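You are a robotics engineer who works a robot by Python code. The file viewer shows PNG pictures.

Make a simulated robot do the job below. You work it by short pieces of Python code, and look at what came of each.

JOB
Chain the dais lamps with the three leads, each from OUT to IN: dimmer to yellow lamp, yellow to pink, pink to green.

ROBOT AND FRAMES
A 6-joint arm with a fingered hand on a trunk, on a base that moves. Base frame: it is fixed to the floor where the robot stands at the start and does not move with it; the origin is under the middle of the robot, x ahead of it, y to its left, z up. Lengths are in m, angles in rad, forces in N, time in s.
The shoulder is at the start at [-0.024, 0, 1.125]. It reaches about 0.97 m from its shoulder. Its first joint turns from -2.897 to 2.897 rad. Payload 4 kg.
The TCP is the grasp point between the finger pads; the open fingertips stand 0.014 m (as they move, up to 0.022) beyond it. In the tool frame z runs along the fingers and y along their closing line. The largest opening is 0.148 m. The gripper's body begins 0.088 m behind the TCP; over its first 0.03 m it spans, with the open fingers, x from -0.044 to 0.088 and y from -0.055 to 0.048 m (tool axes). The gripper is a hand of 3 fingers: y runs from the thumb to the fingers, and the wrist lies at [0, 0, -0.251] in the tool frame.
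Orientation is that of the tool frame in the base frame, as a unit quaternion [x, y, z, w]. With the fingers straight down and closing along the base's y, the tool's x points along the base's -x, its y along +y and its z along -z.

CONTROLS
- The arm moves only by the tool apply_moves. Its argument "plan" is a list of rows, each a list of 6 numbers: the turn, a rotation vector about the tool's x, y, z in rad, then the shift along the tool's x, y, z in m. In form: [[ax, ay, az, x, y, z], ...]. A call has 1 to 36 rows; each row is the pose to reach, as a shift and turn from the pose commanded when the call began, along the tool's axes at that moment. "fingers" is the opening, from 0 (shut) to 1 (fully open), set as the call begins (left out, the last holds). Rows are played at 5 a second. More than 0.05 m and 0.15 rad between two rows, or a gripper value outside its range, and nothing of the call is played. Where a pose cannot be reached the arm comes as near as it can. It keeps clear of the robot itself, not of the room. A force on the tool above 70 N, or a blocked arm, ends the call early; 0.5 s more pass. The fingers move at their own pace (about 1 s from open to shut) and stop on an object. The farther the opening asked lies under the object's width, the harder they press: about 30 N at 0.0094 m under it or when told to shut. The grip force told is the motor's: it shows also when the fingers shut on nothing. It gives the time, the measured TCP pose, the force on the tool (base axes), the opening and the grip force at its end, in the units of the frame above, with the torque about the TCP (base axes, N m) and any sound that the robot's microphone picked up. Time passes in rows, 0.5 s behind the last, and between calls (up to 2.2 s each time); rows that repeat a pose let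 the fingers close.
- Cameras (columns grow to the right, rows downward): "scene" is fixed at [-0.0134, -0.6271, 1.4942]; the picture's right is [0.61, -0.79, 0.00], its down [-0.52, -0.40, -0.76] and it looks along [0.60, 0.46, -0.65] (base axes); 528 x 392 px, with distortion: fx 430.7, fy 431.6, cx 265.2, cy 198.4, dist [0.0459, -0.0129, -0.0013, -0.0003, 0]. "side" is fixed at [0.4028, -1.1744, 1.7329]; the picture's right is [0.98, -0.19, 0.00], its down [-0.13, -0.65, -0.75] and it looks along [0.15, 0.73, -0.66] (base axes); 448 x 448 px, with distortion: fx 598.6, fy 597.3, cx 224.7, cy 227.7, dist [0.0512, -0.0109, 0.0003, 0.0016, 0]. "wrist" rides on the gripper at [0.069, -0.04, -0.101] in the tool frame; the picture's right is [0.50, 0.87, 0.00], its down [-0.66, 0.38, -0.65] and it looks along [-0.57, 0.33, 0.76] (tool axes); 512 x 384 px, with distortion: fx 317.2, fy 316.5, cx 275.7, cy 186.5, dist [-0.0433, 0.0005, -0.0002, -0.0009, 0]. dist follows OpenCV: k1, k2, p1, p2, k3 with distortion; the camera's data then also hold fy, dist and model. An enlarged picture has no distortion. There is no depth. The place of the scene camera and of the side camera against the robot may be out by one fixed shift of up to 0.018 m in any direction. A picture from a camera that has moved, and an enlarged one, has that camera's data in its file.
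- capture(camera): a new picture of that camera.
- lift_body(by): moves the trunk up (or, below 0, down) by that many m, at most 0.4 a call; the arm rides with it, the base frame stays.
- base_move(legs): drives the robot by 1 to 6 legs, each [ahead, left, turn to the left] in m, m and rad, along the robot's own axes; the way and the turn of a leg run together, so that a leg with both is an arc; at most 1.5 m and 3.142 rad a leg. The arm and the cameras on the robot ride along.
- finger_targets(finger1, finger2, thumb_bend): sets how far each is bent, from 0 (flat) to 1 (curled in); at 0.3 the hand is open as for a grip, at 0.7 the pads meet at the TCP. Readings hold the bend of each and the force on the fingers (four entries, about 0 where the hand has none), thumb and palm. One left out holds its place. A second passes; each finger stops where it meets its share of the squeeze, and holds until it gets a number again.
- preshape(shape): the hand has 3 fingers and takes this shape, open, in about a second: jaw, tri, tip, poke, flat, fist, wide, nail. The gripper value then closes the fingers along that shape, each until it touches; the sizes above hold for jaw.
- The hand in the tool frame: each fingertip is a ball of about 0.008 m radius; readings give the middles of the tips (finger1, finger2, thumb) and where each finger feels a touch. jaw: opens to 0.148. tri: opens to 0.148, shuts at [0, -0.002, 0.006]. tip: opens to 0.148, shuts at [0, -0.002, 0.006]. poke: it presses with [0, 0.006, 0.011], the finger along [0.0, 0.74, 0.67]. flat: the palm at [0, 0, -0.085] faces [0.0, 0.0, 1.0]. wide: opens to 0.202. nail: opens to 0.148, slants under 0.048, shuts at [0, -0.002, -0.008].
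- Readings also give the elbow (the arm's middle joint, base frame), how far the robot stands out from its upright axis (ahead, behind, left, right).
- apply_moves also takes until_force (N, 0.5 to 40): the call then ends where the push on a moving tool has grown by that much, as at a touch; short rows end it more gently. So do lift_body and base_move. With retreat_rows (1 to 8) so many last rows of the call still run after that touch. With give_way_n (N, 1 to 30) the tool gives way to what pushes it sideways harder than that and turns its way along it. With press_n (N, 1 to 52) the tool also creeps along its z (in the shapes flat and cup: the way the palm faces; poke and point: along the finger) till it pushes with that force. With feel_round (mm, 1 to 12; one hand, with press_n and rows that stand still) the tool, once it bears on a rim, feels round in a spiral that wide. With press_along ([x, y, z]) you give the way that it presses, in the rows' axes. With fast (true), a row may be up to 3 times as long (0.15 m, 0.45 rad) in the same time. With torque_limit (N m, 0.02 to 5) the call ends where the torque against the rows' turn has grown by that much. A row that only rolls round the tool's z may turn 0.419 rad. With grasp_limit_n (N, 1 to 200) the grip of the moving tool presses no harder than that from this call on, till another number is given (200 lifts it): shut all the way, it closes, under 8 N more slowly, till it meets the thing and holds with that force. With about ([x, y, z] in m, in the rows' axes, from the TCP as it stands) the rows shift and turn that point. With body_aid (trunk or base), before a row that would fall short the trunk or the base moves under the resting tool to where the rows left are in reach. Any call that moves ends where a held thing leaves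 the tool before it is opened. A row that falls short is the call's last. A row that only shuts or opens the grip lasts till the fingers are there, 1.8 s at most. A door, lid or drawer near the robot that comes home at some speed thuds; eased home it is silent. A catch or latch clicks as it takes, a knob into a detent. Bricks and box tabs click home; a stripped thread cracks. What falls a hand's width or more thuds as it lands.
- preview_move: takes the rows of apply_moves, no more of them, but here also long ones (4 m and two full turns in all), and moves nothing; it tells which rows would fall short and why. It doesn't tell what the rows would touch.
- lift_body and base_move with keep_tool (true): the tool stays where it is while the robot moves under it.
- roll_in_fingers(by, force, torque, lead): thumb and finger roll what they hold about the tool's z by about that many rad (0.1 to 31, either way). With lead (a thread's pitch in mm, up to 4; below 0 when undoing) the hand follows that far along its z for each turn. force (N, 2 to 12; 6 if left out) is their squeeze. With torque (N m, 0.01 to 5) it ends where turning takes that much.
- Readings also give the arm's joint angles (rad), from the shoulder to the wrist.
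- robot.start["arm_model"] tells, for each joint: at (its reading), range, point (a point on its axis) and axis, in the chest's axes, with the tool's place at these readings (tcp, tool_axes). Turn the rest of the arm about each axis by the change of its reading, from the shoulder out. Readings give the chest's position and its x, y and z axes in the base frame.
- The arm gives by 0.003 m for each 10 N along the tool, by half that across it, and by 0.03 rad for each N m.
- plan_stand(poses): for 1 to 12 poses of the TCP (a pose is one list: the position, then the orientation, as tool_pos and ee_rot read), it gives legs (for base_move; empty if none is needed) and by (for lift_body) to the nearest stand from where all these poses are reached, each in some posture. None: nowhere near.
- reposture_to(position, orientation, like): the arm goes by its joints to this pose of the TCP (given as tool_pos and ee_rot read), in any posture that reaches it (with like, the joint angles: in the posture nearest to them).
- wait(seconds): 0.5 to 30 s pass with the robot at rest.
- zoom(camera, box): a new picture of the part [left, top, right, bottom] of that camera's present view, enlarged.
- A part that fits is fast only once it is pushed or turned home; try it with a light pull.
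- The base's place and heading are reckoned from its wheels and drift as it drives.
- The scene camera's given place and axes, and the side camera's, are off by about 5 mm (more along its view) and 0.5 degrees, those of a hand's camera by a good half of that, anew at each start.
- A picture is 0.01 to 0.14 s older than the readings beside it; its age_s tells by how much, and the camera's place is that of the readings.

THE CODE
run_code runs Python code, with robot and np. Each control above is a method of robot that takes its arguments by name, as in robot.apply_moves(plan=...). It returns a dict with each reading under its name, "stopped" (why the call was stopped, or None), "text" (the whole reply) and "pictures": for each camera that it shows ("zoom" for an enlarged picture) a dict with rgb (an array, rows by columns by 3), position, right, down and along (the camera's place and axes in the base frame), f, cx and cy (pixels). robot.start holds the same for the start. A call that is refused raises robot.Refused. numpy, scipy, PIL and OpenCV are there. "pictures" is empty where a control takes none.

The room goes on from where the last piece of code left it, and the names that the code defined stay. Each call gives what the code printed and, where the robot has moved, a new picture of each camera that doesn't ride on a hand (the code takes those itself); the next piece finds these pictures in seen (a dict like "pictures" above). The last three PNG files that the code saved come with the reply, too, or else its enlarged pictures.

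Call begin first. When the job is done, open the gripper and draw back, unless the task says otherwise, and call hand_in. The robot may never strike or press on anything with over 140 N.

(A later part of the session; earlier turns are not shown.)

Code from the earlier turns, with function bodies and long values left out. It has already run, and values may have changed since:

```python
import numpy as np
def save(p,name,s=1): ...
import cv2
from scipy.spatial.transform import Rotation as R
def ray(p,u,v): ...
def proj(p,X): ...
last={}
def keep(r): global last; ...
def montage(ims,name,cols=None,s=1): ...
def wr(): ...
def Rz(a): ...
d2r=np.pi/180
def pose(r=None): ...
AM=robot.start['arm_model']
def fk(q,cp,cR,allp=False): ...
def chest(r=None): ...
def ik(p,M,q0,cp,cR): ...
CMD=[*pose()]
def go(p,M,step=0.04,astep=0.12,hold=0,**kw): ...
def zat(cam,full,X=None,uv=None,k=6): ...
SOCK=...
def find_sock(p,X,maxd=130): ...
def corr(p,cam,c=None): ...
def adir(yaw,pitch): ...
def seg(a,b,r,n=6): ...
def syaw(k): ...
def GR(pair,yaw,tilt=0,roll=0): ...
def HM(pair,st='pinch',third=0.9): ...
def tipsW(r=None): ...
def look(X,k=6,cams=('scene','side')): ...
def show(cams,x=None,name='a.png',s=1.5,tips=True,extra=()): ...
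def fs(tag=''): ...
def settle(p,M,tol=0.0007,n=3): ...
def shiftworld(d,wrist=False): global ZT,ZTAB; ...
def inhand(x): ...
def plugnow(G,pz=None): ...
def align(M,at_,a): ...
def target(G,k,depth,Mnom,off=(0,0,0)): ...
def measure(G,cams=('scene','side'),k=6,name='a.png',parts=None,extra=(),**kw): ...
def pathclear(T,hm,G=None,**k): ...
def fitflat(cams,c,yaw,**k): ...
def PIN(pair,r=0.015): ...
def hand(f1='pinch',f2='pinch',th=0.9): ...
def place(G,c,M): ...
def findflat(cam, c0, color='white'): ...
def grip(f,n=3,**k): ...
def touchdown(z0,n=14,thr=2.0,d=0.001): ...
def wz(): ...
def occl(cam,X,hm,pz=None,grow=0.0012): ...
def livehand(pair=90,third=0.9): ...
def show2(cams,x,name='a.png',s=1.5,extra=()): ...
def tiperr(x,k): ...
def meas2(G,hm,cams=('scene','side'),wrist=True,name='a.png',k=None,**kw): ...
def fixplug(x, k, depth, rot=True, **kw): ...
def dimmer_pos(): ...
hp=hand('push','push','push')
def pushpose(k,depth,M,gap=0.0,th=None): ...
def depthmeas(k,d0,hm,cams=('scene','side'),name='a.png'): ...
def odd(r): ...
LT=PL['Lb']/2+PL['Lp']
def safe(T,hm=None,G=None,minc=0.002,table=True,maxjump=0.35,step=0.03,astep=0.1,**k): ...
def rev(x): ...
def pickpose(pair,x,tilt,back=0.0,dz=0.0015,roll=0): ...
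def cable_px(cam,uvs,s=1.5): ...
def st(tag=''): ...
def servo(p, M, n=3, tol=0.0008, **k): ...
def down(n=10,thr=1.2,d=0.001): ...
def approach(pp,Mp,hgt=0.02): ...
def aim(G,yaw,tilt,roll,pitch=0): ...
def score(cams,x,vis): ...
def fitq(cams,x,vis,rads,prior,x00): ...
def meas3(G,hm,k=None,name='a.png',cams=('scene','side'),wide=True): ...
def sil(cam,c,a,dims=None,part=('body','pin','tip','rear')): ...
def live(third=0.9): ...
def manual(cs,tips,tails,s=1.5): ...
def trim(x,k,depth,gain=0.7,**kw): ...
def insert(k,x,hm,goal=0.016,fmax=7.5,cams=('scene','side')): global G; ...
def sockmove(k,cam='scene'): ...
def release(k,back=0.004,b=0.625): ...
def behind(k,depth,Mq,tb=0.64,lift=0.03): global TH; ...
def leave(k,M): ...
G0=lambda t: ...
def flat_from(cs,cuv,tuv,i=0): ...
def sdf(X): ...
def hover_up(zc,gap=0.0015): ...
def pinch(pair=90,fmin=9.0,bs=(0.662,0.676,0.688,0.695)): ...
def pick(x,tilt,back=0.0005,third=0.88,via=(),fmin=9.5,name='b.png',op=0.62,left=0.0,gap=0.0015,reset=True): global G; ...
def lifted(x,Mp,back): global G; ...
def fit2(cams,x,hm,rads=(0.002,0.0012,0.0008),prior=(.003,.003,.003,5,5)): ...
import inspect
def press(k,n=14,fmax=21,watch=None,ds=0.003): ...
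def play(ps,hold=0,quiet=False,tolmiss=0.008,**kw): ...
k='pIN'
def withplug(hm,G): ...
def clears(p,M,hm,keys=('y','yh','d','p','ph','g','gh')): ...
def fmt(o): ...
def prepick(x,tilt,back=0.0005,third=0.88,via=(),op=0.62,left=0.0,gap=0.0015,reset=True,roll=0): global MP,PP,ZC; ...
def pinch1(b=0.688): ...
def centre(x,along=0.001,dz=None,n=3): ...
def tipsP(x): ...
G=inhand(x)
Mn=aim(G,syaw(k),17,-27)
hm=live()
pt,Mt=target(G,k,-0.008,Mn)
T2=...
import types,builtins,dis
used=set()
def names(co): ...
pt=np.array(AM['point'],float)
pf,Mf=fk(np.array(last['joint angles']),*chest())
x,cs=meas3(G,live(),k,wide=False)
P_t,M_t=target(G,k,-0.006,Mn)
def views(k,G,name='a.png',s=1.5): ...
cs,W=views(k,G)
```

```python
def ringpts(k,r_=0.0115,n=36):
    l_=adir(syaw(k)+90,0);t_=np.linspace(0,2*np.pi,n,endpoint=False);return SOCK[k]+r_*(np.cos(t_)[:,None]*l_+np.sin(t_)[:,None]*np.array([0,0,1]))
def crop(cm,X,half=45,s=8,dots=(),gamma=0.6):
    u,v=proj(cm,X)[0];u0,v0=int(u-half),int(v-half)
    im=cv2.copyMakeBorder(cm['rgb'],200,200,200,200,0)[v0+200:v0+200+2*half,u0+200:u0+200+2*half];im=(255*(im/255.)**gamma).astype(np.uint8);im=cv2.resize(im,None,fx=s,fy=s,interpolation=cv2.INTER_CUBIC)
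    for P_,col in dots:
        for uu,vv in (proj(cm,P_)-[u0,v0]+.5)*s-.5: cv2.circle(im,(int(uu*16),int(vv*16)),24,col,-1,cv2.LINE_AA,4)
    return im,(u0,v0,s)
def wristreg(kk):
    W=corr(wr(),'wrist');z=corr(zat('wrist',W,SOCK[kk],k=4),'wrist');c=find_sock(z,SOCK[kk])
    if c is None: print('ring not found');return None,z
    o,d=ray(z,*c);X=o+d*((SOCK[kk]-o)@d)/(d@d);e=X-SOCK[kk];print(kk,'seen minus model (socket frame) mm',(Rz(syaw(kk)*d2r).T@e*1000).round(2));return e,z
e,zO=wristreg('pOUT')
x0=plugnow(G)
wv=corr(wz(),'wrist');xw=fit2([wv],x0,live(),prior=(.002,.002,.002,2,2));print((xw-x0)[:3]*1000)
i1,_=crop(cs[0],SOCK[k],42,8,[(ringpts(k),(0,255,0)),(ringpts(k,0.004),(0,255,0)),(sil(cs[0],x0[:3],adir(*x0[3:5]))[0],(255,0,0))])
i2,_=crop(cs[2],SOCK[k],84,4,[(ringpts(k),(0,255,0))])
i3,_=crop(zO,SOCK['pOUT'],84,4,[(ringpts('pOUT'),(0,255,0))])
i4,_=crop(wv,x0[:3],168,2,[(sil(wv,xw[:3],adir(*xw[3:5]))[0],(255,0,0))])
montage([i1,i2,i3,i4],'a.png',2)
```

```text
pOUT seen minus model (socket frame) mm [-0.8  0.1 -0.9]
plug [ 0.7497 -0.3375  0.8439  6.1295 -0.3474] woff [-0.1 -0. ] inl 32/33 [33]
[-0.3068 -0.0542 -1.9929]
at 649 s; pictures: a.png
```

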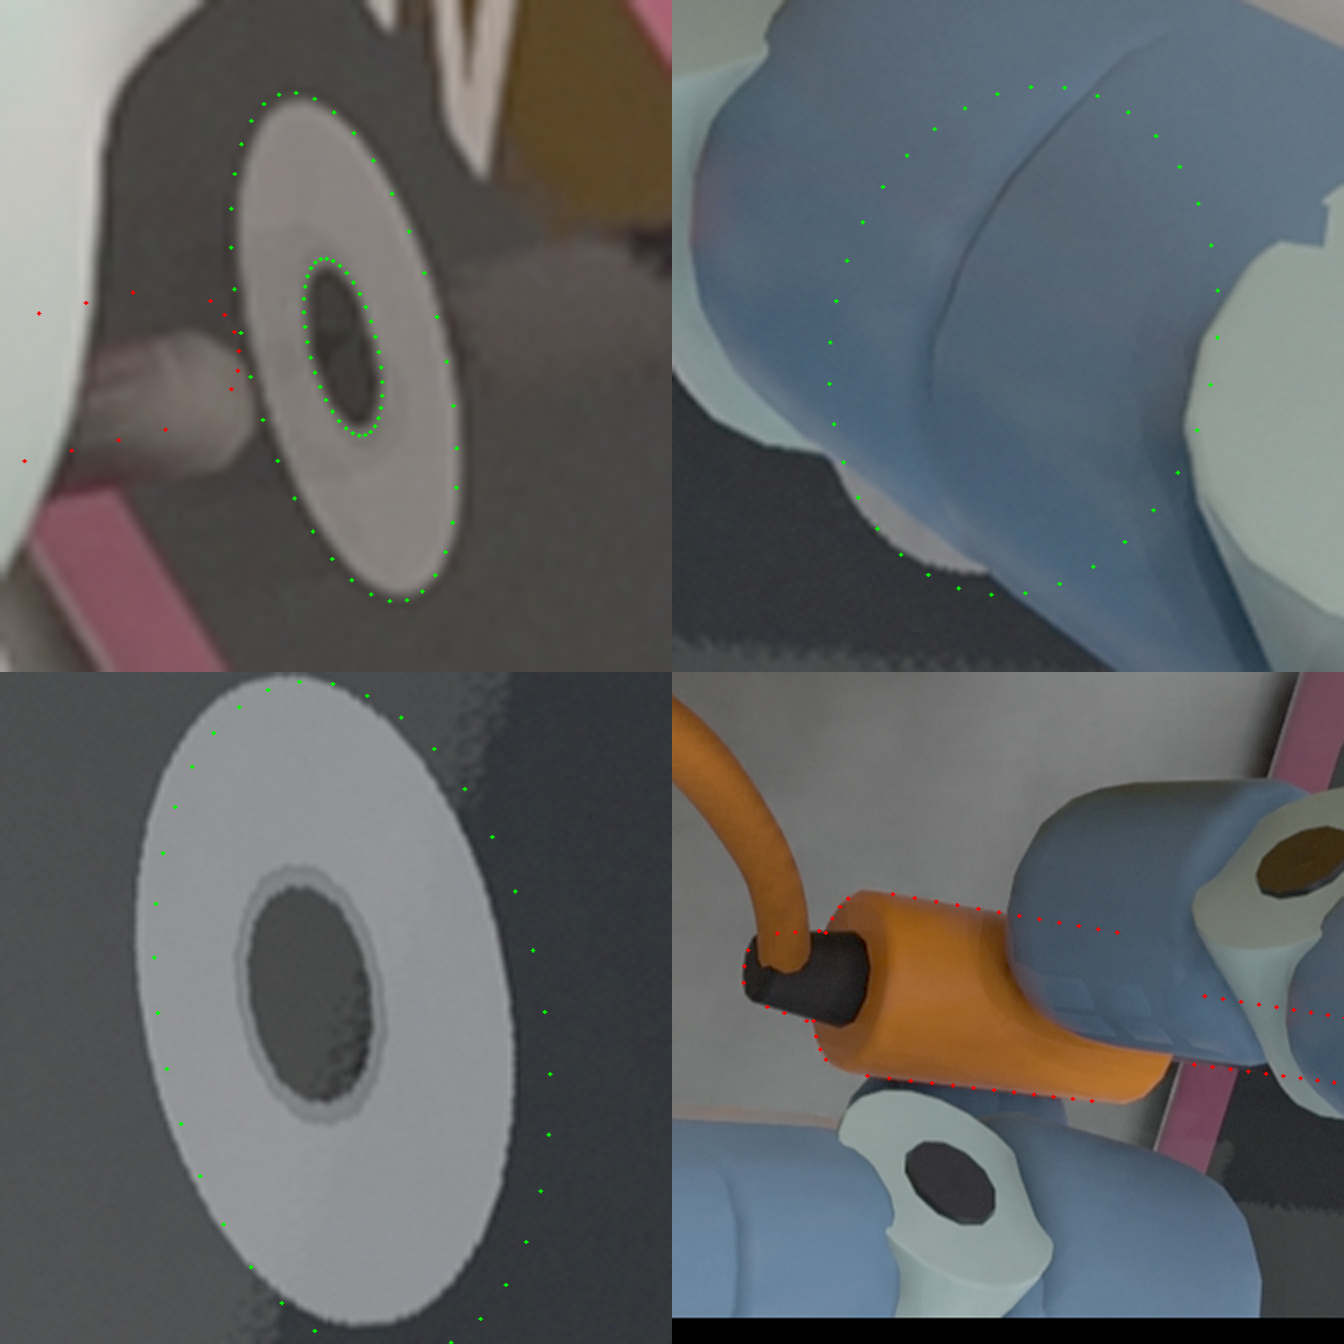

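```python
a=adir(syaw(k),0)
def sideview(k,cam='side',half=42,s=8):
    c=look(SOCK[k]-adir(syaw(k),0)*0.005,6,(cam,))[0]
    ax_=SOCK[k]-adir(syaw(k),0)*np.arange(0,0.02,0.002)[:,None]
    return crop(c,SOCK[k],half,s,[(ax_,(0,255,0))])[0]
ims=[]
go(CMD[0]+a*0.003+[0,0,0.001],CMD[1],step=0.002,hold=3,quiet=True,until_force=3);print(last['mean force'],last['stopped']);tiperr(plugnow(G),k);ims.append(sideview(k))
go(CMD[0]+a*0.003,CMD[1],step=0.002,hold=3,quiet=True,until_force=3);print(last.get('mean force'),last['stopped']);tiperr(plugnow(G),k);ims.append(sideview(k));st()
montage(ims,'a.png',2)
```

```text
[-0.58, 0.14, 0.13] None
tip depth/left/up mm [-3.0833  0.9754  1.5917] dyaw 0.3 pitch -0.3
[-0.01, 0.29, 0.3] None
tip depth/left/up mm [-2.0783  0.9703 -0.4083] dyaw 0.3 pitch -0.3
 651.4 [[0.0125, 0.0115, 0.006], [-0.0113, 0.0123, 0.0073], [-0.0003, 0.0193, -0.0206]] [6.4, 6.7, 0.1, 0.0, 0.0, 0.0] [[0.0076, 0.0103, 0.0076], [-0.0058, 0.011, 0.0075], None] None
at 651 s; pictures: scene, side, a.png
```

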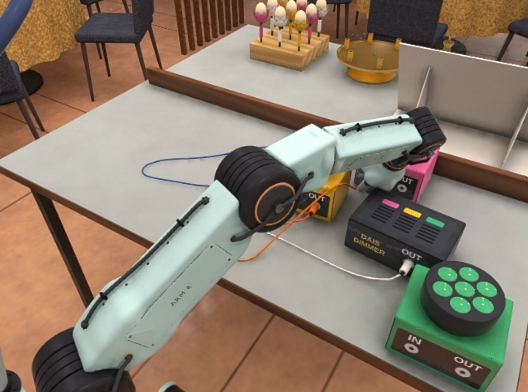

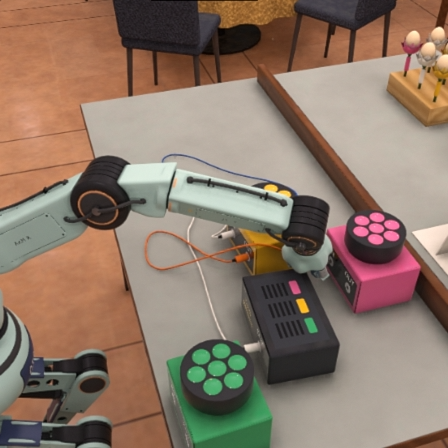

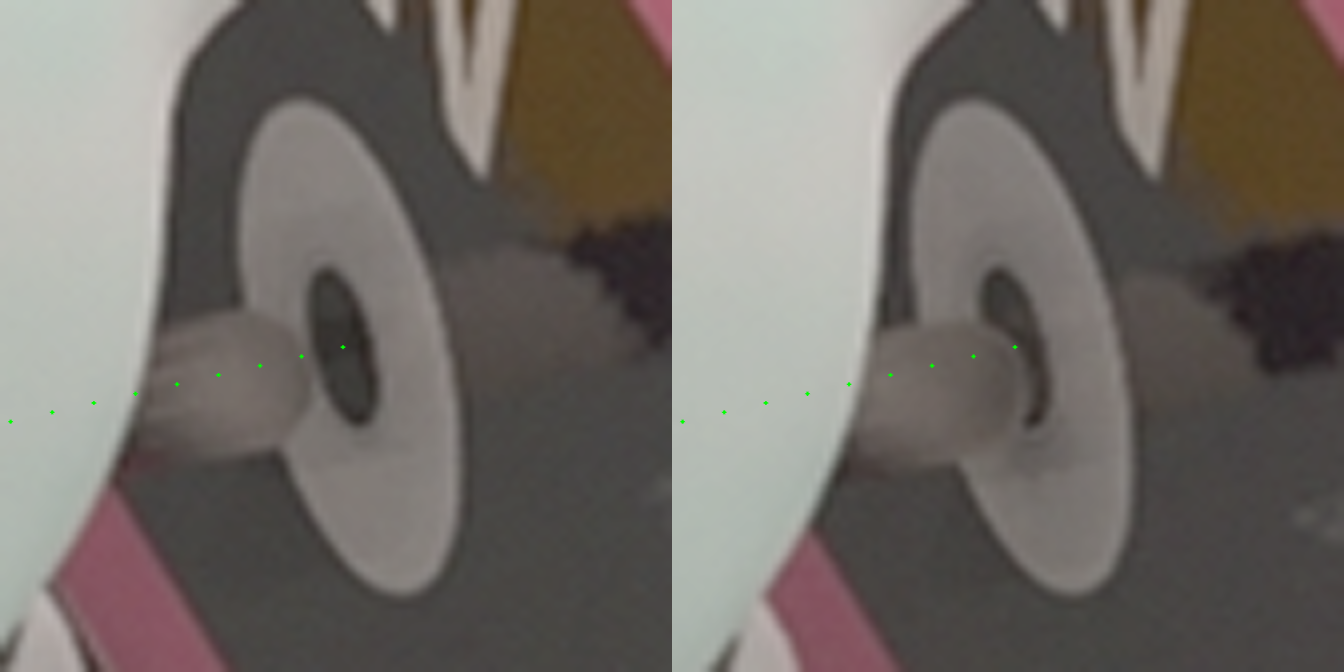

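```python
ims=[]
go(CMD[0]+[0,0,0.0017],CMD[1],step=0.002,hold=4,quiet=True);print(last['mean force'],last['stopped']);tiperr(plugnow(G),k);ims.append(sideview(k))
wv=corr(wz(),'wrist');xw=fit2([wv],plugnow(G),live(),prior=(.002,.002,.002,2,2));tiperr(xw,k);wristreg('pOUT')
go(CMD[0]+a*0.002,CMD[1],step=0.002,hold=3,quiet=True,until_force=3);print(last.get('mean force'),last['stopped']);tiperr(plugnow(G),k);ims.append(sideview(k));st()
montage(ims,'a.png',2)
```

```text
[-0.1, 0.13, 0.05] None
tip depth/left/up mm [-0.6604  1.6113  1.4767] dyaw 0.0 pitch -0.2
plug [ 0.7551 -0.3372  0.8442  5.9766 -0.2055] woff [-0.   0.1] inl 32/32 [32]
tip depth/left/up mm [-0.3498 -0.131  -0.076 ] dyaw -0.0 pitch -0.2
pOUT seen minus model (socket frame) mm [-1.77 -0.31 -1.4 ]
[0.24, -0.16, 0.11] None
tip depth/left/up mm [1.5467 1.4776 4.266 ] dyaw 0.0 pitch -0.1
 653.5 [[0.0125, 0.0115, 0.006], [-0.0113, 0.0123, 0.0073], [-0.0008, 0.0194, -0.0199]] [6.3, 6.8, 0.1, 0.0, 0.0, 0.1] [[0.0078, 0.0117, 0.0082], [-0.0053, 0.0113, 0.0079], None] None
at 654 s; pictures: scene, side, a.png
```

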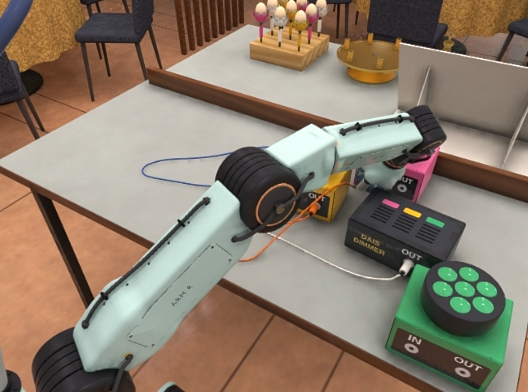

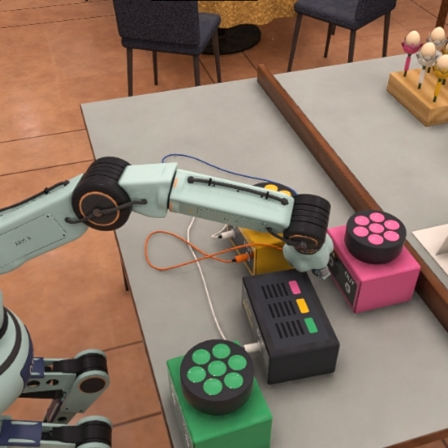

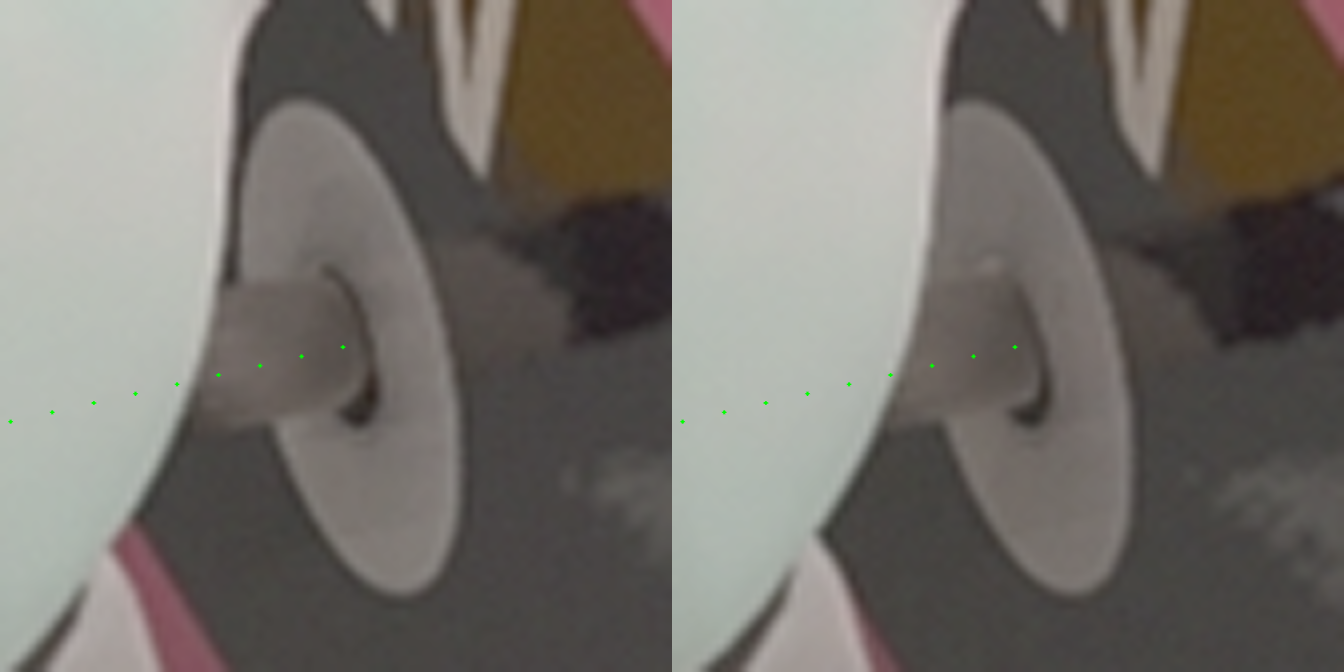

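```python
ims=[];Gw=inhand(xw)
def wfit():
    wv=corr(wz(),'wrist');xw=fit2([wv],plugnow(G),live(),prior=(.002,.002,.002,3,3),rads=(0.003,0.002,0.0012,0.0008));g=inhand(xw);print('   in hand',(g[0]*1000).round(1),g[1].round(3));tiperr(xw,k);return xw,wv
wfit()
for i in range(6):
    r=go(CMD[0]+a*0.003+[0,0,-0.0007 if i==0 else 0],CMD[1],step=0.002,hold=3,quiet=True);F=-np.array(r['mean force'])@a
    print('F',r['mean force'],odd(r));st();xw,wv=wfit();ims.append(wv)
    if r['stopped'] or F>7.5 or np.linalg.norm(r['mean force'][1:])>3 or tiperr(xw,k)[0]>0.0165: break
montage(ims,'a.png',3)
```

```text
plug [ 0.7572 -0.3372  0.8444  6.0316 -0.1597] woff [-0.   0.1] inl 25/28 [28]
   in hand [-1.6  8.8 11.7] [0.125 0.953 0.276]
tip depth/left/up mm [ 1.7151 -0.2716  0.1198] dyaw 0.0 pitch -0.2
F [0.0, 0.14, 0.02] {}
 654.7 [[0.0125, 0.0115, 0.006], [-0.0113, 0.0123, 0.0073], [0.0005, 0.0197, -0.02]] [6.3, 6.7, 0.1, 0.1, 0.0, 0.1] [[0.0068, 0.0107, 0.008], [-0.0058, 0.0114, 0.0083], None] None
plug [ 0.7595 -0.3371  0.8455  6.2278 -0.5991] woff [-0.1  0. ] inl 32/32 [32]
   in hand [0.5 8.7 8.6] [0.124 0.951 0.284]
tip depth/left/up mm [ 4.0859 -0.3298  0.9127] dyaw 0.2 pitch -0.6
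tip depth/left/up mm [ 4.0859 -0.3298  0.9127] dyaw 0.2 pitch -0.6
F [-0.17, -0.11, -0.6] {}
 655.7 [[0.0125, 0.0115, 0.006], [-0.0113, 0.0123, 0.0073], [0.0005, 0.0197, -0.02]] [6.4, 6.7, 0.1, 0.0, 0.1, 0.0] [[0.0072, 0.0112, 0.0078], [-0.0062, 0.0108, 0.0083], None] None
plug [ 0.7632 -0.3369  0.8435  5.8121 -0.3869] woff [0.  0.1] inl 26/28 [28]
   in hand [-1.2  9.2 11.7] [0.12  0.953 0.278]
tip depth/left/up mm [ 7.7636 -0.7733 -0.8954] dyaw -0.2 pitch -0.4
tip depth/left/up mm [ 7.7636 -0.7733 -0.8954] dyaw -0.2 pitch -0.4
F [-2.02, -0.4, -0.36] {}
 657.0 [[0.012, 0.0098, 0.0061], [-0.0124, 0.0109, 0.007], [-0.0006, 0.019, -0.02]] [6.5, 7.0, 0.1, 0.0, 0.1, 0.1] [[0.0061, 0.0098, 0.0078], [-0.0068, 0.0106, 0.0077], None] None
plug [ 0.7635 -0.337   0.8432  6.6249 -0.1898] woff [-0.1  0. ] inl 28/31 [31]
   in hand [-1.2  6.6 11.5] [0.134 0.95  0.281]
tip depth/left/up mm [ 8.086  -0.3022 -1.0696] dyaw 0.6 pitch -0.2
tip depth/left/up mm [ 8.086  -0.3022 -1.0696] dyaw 0.6 pitch -0.2
F [-3.73, -0.42, 0.07] {}
 658.0 [[0.0123, 0.0092, 0.005], [-0.0127, 0.0099, 0.0072], [-0.0007, 0.0204, -0.0198]] [6.7, 7.0, 0.0, 0.1, 0.0, 0.0] [[0.0072, 0.0089, 0.0082], [-0.0067, 0.0087, 0.0082], None] None
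plug [ 0.7681 -0.3358  0.8463  9.1354  0.9666] woff [0.  0.1] inl 21/26 [26]
   in hand [1.5 9.6 8.1] [0.18  0.943 0.28 ]
tip depth/left/up mm [12.7129  2.3029  2.9196] dyaw 3.1 pitch 1.0
tip depth/left/up mm [12.7129  2.3029  2.9196] dyaw 3.1 pitch 1.0
F [-5.43, -0.45, -0.36] {}
 659.1 [[0.0128, 0.0073, 0.0049], [-0.0117, 0.0077, 0.0073], [-0.0008, 0.0189, -0.0194]] [6.8, 7.3, 0.1, 0.0, 0.0, 0.0] [[0.0073, 0.0086, 0.0076], [-0.0062, 0.0072, 0.0074], None] None
plug [ 0.7699 -0.3363  0.8467  8.2109 -0.7245] woff [-0.1  0. ] inl 19/27 [27]
   in hand [1.  8.2 8.5] [0.153 0.943 0.296]
tip depth/left/up mm [14.4185  1.001   1.9881] dyaw 2.2 pitch -0.7
tip depth/left/up mm [14.4185  1.001   1.9881] dyaw 2.2 pitch -0.7
F [-4.82, -0.87, -0.47] {}
 660.3 [[0.0128, 0.0073, 0.0049], [-0.0117, 0.0077, 0.0073], [0.0002, 0.0202, -0.0197]] [6.6, 7.3, 0.0, 0.0, 0.0, 0.1] [[0.007, 0.0077, 0.0081], [-0.0074, 0.0072, 0.0076], None] None
plug [ 0.7715 -0.3358  0.8464  6.8467 -0.5644] woff [-0.1  0. ] inl 22/29 [29]
   in hand [0.5 7.1 8.2] [0.133 0.949 0.285]
tip depth/left/up mm [16.0944  0.2563  1.8457] dyaw 0.8 pitch -0.6
tip depth/left/up mm [16.0944  0.2563  1.8457] dyaw 0.8 pitch -0.6
at 660 s; pictures: scene, side, a.png
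```

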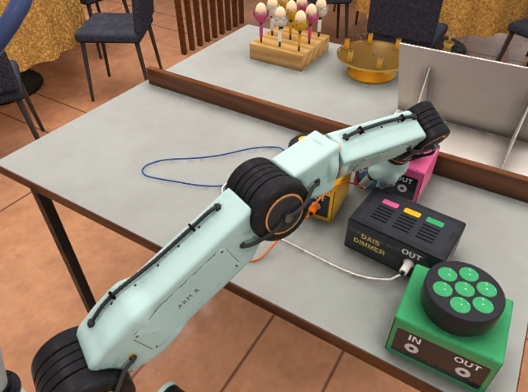

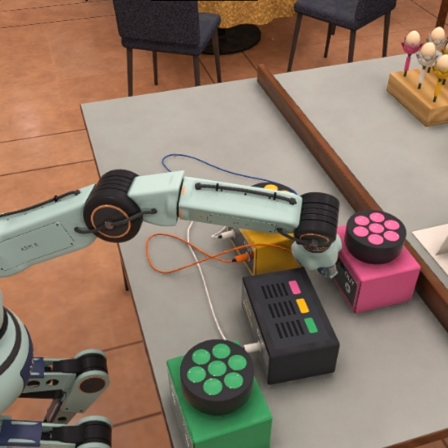

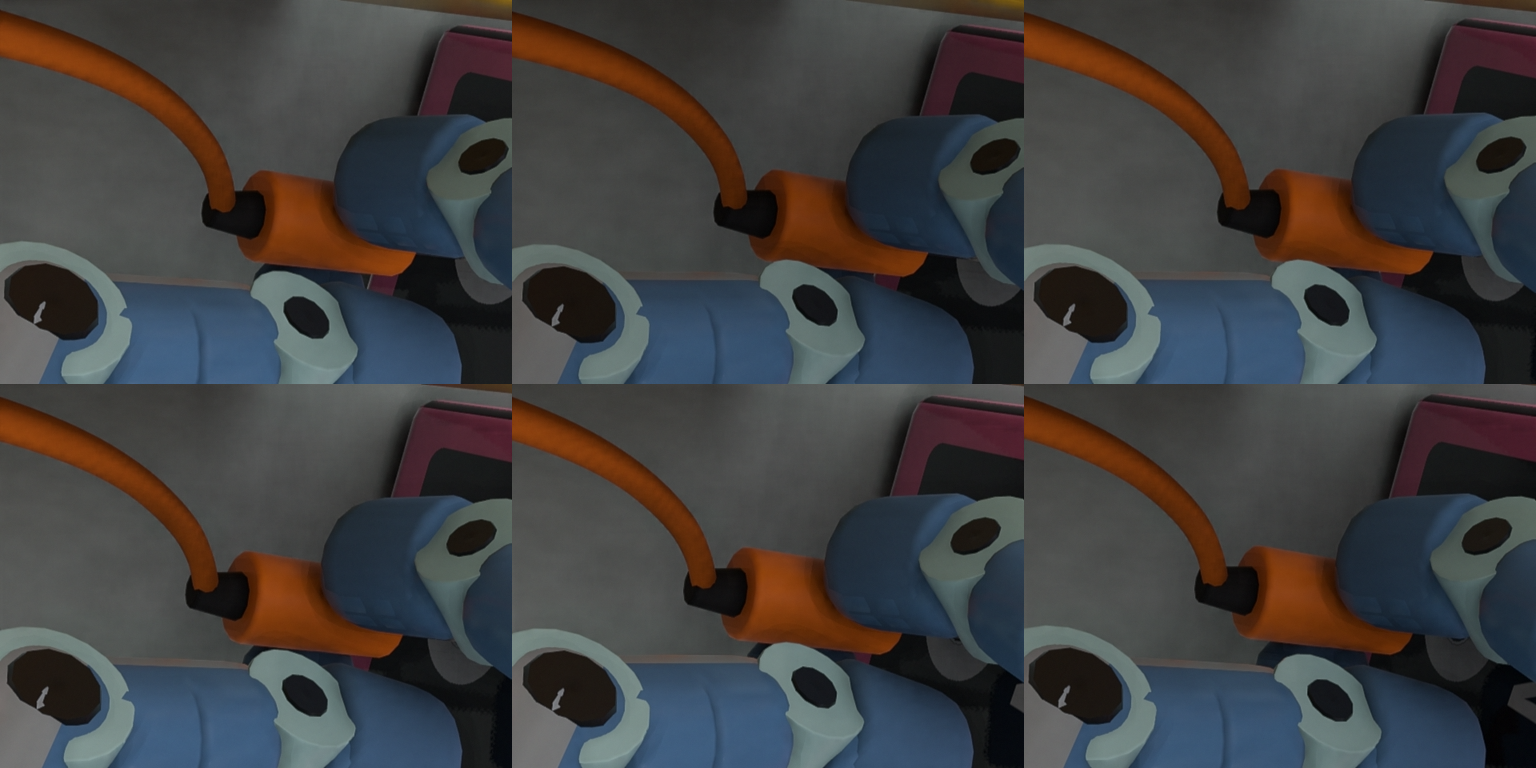

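```python
print(fmt(clears(*pose(),live())))
r=go(CMD[0]+a*0.003,CMD[1],step=0.002,hold=3,quiet=True);print(r['mean force']);st();xw,wv=wfit()
release(k,b=0.63);keep(robot.wait(seconds=1));st()
xw,wv=wfit();cs=look(SOCK[k]-a*0.02);show2(cs+[wv],xw,'a.png')
Mq=GR(90,syaw(k),20,-23.5)
up=-(Mq[:,2]-a*(Mq[:,2]@a));up/=np.linalg.norm(up)
p1,_=pushpose(k,0.018,Mq,0.008,np.array([0,-0.019,0.006]))
print(p1,CMD[0])
for lift in (0.03,0.025,0.02): pathclear([(CMD[0]-a*0.004+up*0.015,CMD[1]),(p1+up*lift,Mq)],HM(90,'open'))
```

```text
y:f1m 17.6 yh:cam 10.8 p:f1m 13.2 d:thp 10.5
[-4.7, -1.13, -0.01]
 661.3 [[0.0128, 0.0073, 0.0049], [-0.0117, 0.0077, 0.0073], [0.0002, 0.0202, -0.0197]] [6.8, 7.1, 0.0, 0.1, 0.0, 0.1] [[0.0074, 0.0086, 0.0099], [-0.0069, 0.007, 0.0092], None] None
plug [ 0.7733 -0.3342  0.8472  6.7246 -0.8542] woff [-0.  0.] inl 23/29 [29]
   in hand [1.6 5.5 7.6] [0.131 0.948 0.291]
tip depth/left/up mm [18.0394  1.5184  2.4123] dyaw 0.7 pitch -0.9
[-0.39, -0.3, -0.69]
released 663.5 [[0.0174, 0.0102, 0.0057], [-0.018, 0.0109, 0.0062], [-0.0003, 0.0189, -0.0177]] [0.0, 0.0, 0.0, 0.0, 0.0, 0.1] None None
 664.5 [[0.0174, 0.0102, 0.0057], [-0.018, 0.0109, 0.0062], [0.0002, 0.0191, -0.0168]] [0.0, 0.1, 0.0, 0.0, 0.0, 0.0] None None
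plug [ 0.7735 -0.3344  0.8465  6.1593 -4.8349] woff [-0.1  0. ] inl 25/29 [29]
   in hand [0.9 8.8 9.1] [0.091 0.934 0.346]
tip depth/left/up mm [18.1439  0.8944 -1.3248] dyaw 0.2 pitch -4.8
[ 0.7527 -0.3422  0.8553] [ 0.7629 -0.338   0.8524]
path clearance (np.float64(0.0102), 'f1m', 'p', array([ 0.762, -0.34 ,  0.856]))
path clearance (np.float64(0.0102), 'f1m', 'p', array([ 0.762, -0.34 ,  0.856]))
path clearance (np.float64(0.0099), 'thp', 'd', array([ 0.754, -0.35 ,  0.874]))
at 664 s; pictures: scene, side, a.png
```

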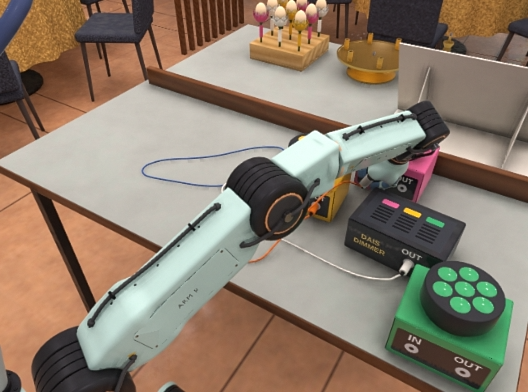

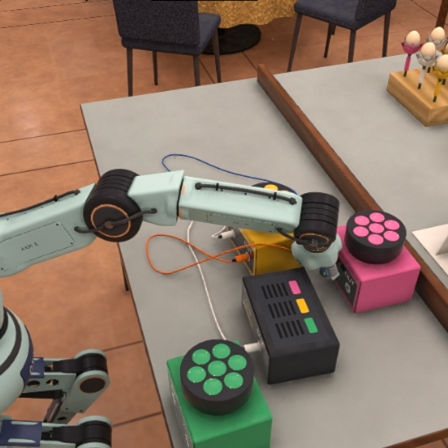

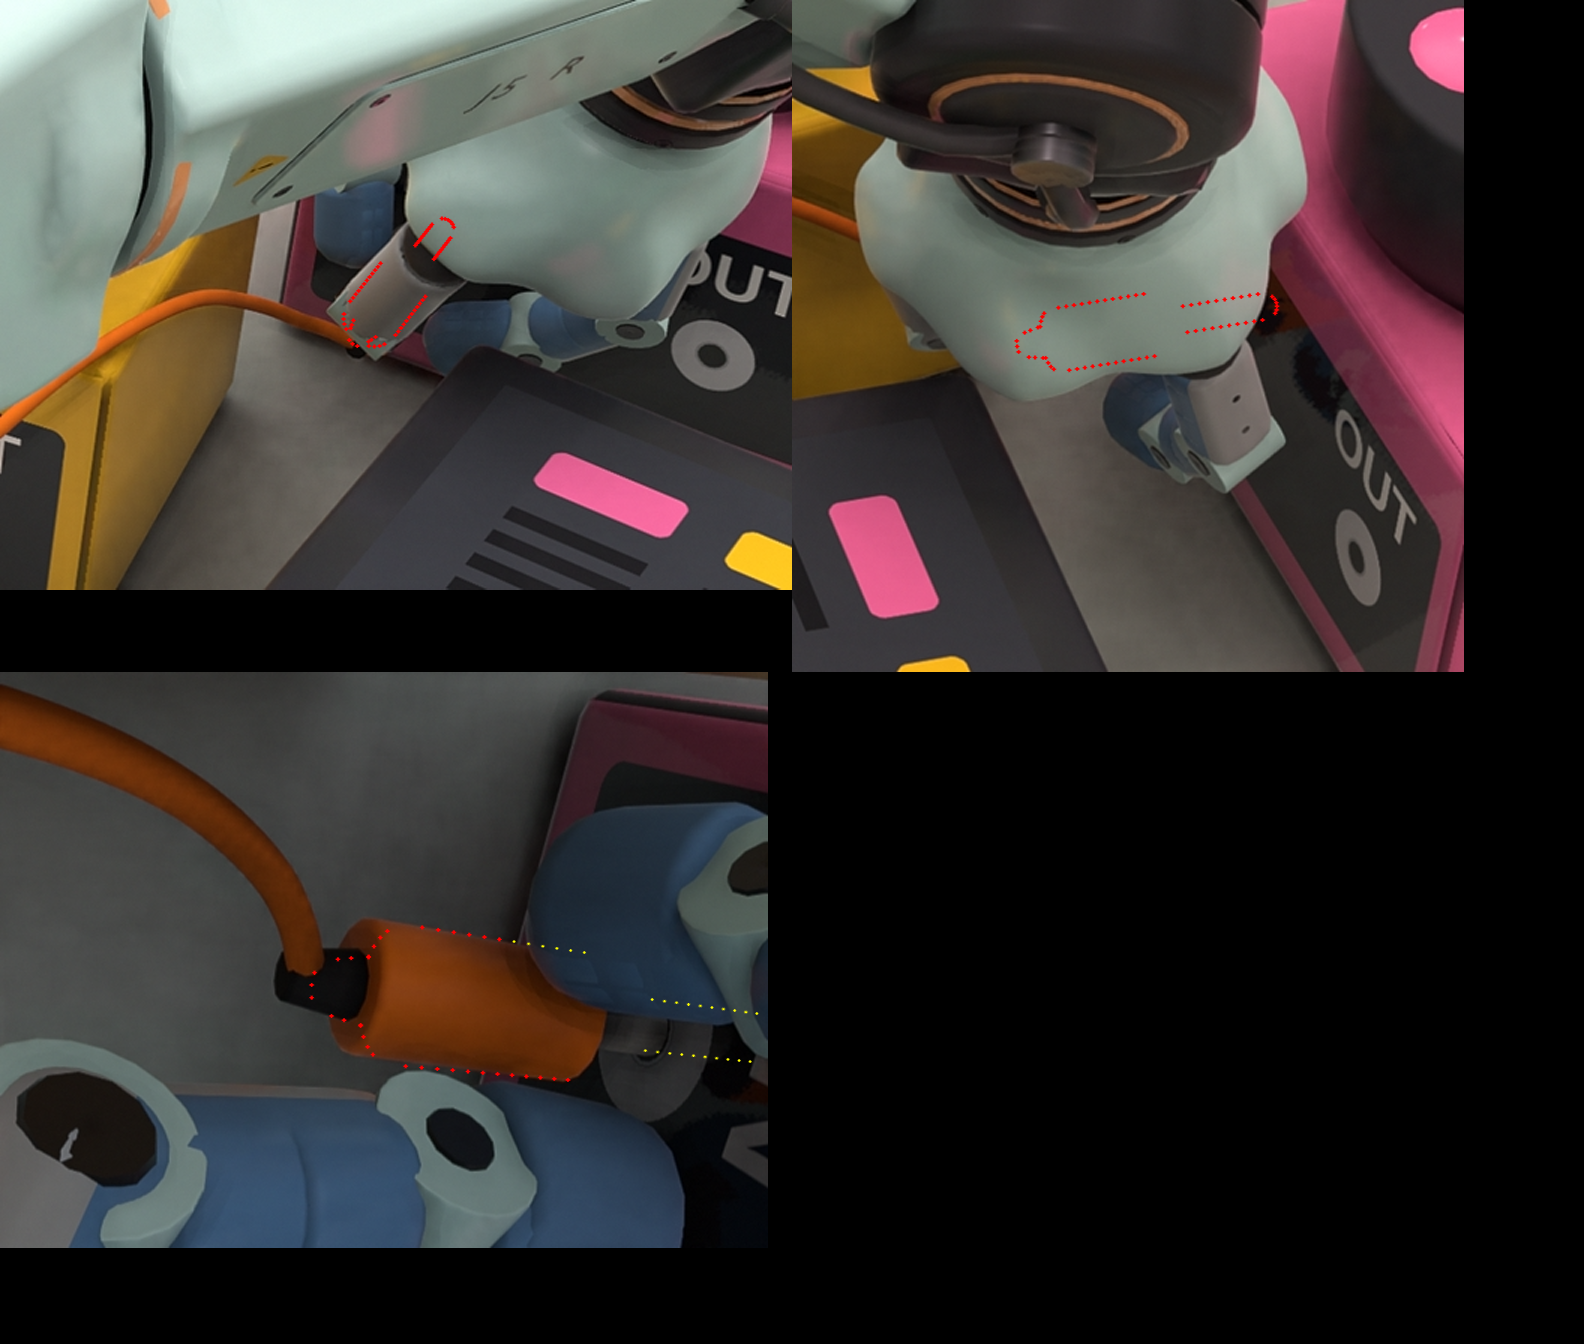

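```python
xw=fit2([wv],np.r_[SOCK[k]+a*(0.0145-LT),syaw(k),0],HM(90,'open'),prior=(.003,.001,.001,1,1));tiperr(xw,k)
print(behind(k,0.014,Mq))
wv=corr(wz(),'wrist');xw=fit2([wv],xw,hp,prior=(.003,.001,.001,1,1));tiperr(xw,k);wristreg('pOUT')
cs=look(SOCK[k]-a*0.03)+[wv]
show(cs,None,'a.png');print(Rz(syaw(k)*d2r).T@(tipsW()[2]-SOCK[k])*1000,last['mean force'])
```

```text
plug [ 0.771  -0.3354  0.8439  5.6955  0.105 ] woff [ 0.  -0.1] inl 40/41 [41]
tip depth/left/up mm [15.6422 -0.1762 -0.0993] dyaw -0.3 pitch 0.1
chk err 0.0000 jump 0.06 min|j6| 1.32 [ 0.36  0.6   0.    0.88  0.62  1.32 -0.5 ]
path clearance (np.float64(0.0102), 'f1m', 'p', array([ 0.762, -0.34 ,  0.856]))
 668.3 [0.64, 0.64, 0.64] [[0.0173, 0.0101, 0.006], [-0.0166, 0.0102, 0.0059], [0.0002, -0.0193, 0.006]] [0.1, 0.0, 0.0, 0.0, 0.0, 0.0] 0.0178 0.0 None
chk err 0.0000 jump 0.01 min|j6| 1.24 [ 0.34  0.6   0.    0.96  0.62  1.24 -0.53]
path clearance (np.float64(0.0042), 'thp', 'd', array([ 0.75 , -0.349,  0.868]))
servo err [-0.0613 -0.0782 -0.269 ]
True
plug [ 0.7713 -0.3347  0.8438  5.5774  0.3336] woff [ 0.  -0.2] inl 27/28 [28]
tip depth/left/up mm [16.0772  0.3574 -0.1176] dyaw -0.4 pitch 0.3
ring not found
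[-64.9675  -0.0242  -0.3929] [0.14, -0.03, 0.04]
at 671 s; pictures: scene, side, a.png
```

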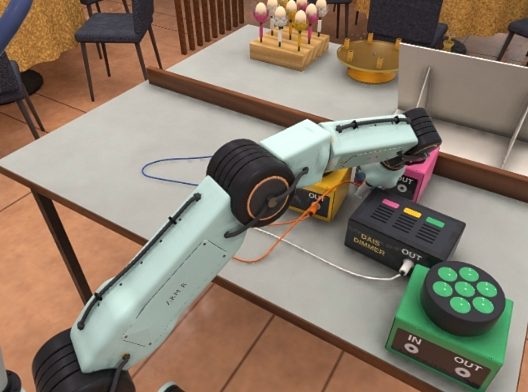

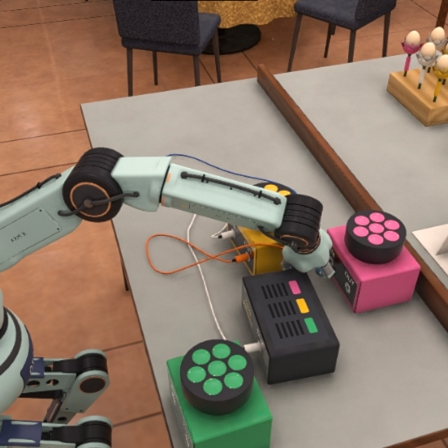

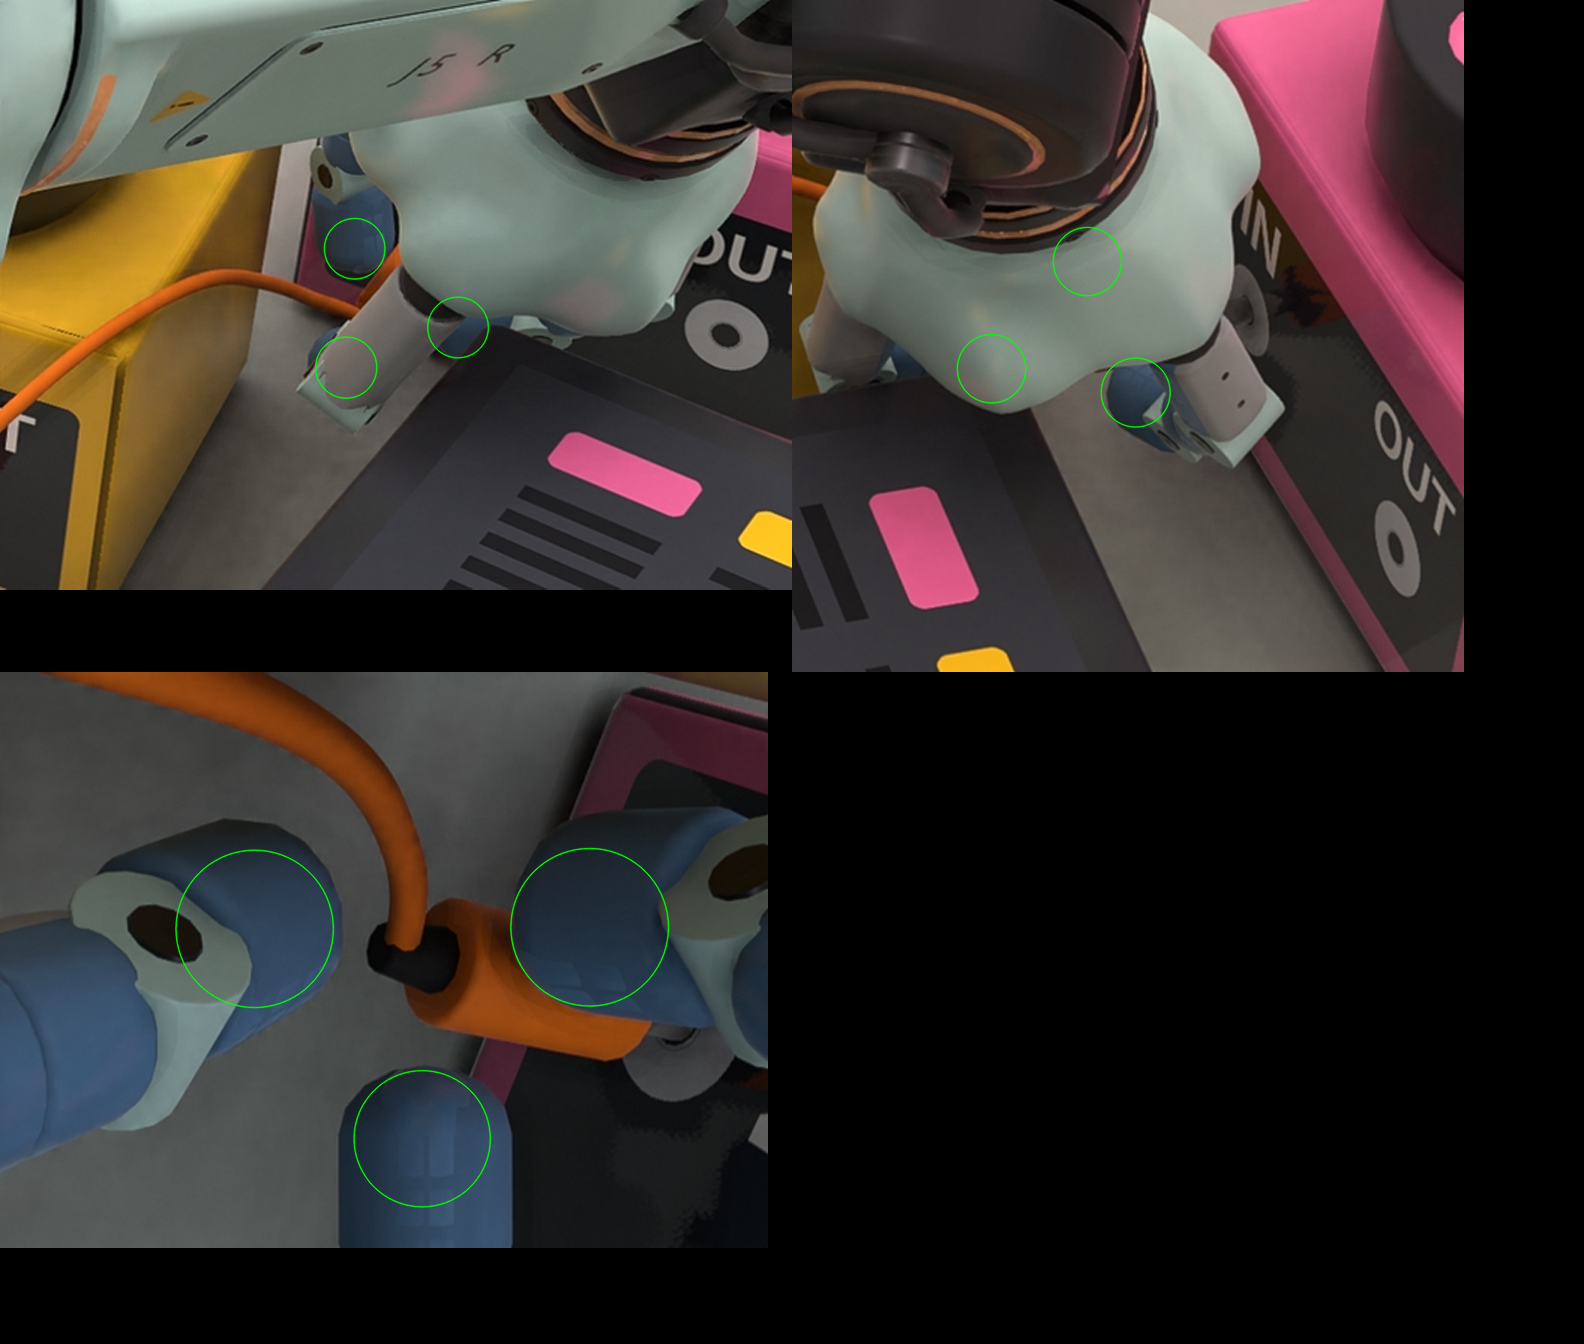

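```python
go(CMD[0]+a*0.004-up*0.001,CMD[1],step=0.002,hold=2,quiet=True);print(last['mean force'])
s=press(k,watch='pOUT',ds=0.0025);print('snap',s);fs()
cs=look(SOCK[k]-adir(syaw(k),0)*0.02)+[corr(wz(),'wrist')]
show(cs,None,'a.png',tips=False)
```

```text
[-0.39, 0.18, -0.1]
adv 3.5 F -0.0 [0.0, 0.02, 0.38] [0.0, 0.0, 0.0, 0.0, 0.0, 0.0] thumb [-58.4   1.   -1.5] {} None
adv 5.4 F 1.7 [-1.73, -0.08, 0.11] [0.0, 0.0, 0.0, 0.1, 1.2, 0.0] thumb [-55.4   1.8  -1.1] {} None
adv 4.5 F 4.4 [-4.4, -0.33, 0.0] [0.0, 0.1, 0.0, 0.0, 3.1, 0.1] thumb [-56.    1.9  -3. ] {} None
adv 7.8 F 4.6 [-4.62, 0.34, -0.21] [0.0, 0.0, 0.0, 0.0, 4.6, 0.1] thumb [-54.7   0.6  -0.7] {} None
adv 8.9 F 11.4 [-11.38, -1.13, 2.84] [0.0, 0.0, 0.1, 0.1, 6.4, 0.0] thumb [-54.    0.5  -0.3] {} None
pOUT moved mm [-0.1  0.   0. ]
adv 10.4 F 15.0 [-14.88, -2.05, 4.05] [0.0, 0.1, 0.0, 0.0, 8.7, 0.0] thumb [-52.8   2.6  -2.9] {} None
pOUT moved mm [-0.1 -0.   0. ]
adv 12.5 F 16.6 [-16.41, -2.48, 4.84] [0.0, 0.0, 0.1, 0.1, 10.4, 0.0] thumb [-52.2   0.6  -0.4] {} None
pOUT moved mm [-0.1  0.   0. ]
adv 14.2 F 19.2 [-19.11, -1.55, 6.65] [0.1, 0.0, 0.1, 0.0, 12.0, 0.0] thumb [-52.3   1.1  -1.6] {} None
pOUT moved mm [-0.1  0.   0. ]
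adv 15.8 F 20.1 [-19.87, -3.11, 6.49] [0.0, 0.1, 0.0, 0.1, 12.6, 0.0] thumb [-51.4   0.5  -1.9] {} None
pOUT moved mm [-0.1  0.   0. ]
adv 16.1 F 21.8 [-21.64, -3.09, 7.31] [0.0, 0.0, 0.1, 0.0, 14.7, 0.0] thumb [-52.5   1.1  -2.2] {} None
pOUT moved mm [-0.1  0.   0. ]
snap False
 680.4 [0.64, 0.64, 0.63] [[0.0173, 0.0101, 0.006], [-0.0166, 0.0102, 0.0059], [-0.0004, -0.0275, 0.01]] [0.0, 0.0, 0.1, 0.0, 14.7, 0.0] 0.0261 7.3 None
at 680 s; pictures: scene, side, a.png
```

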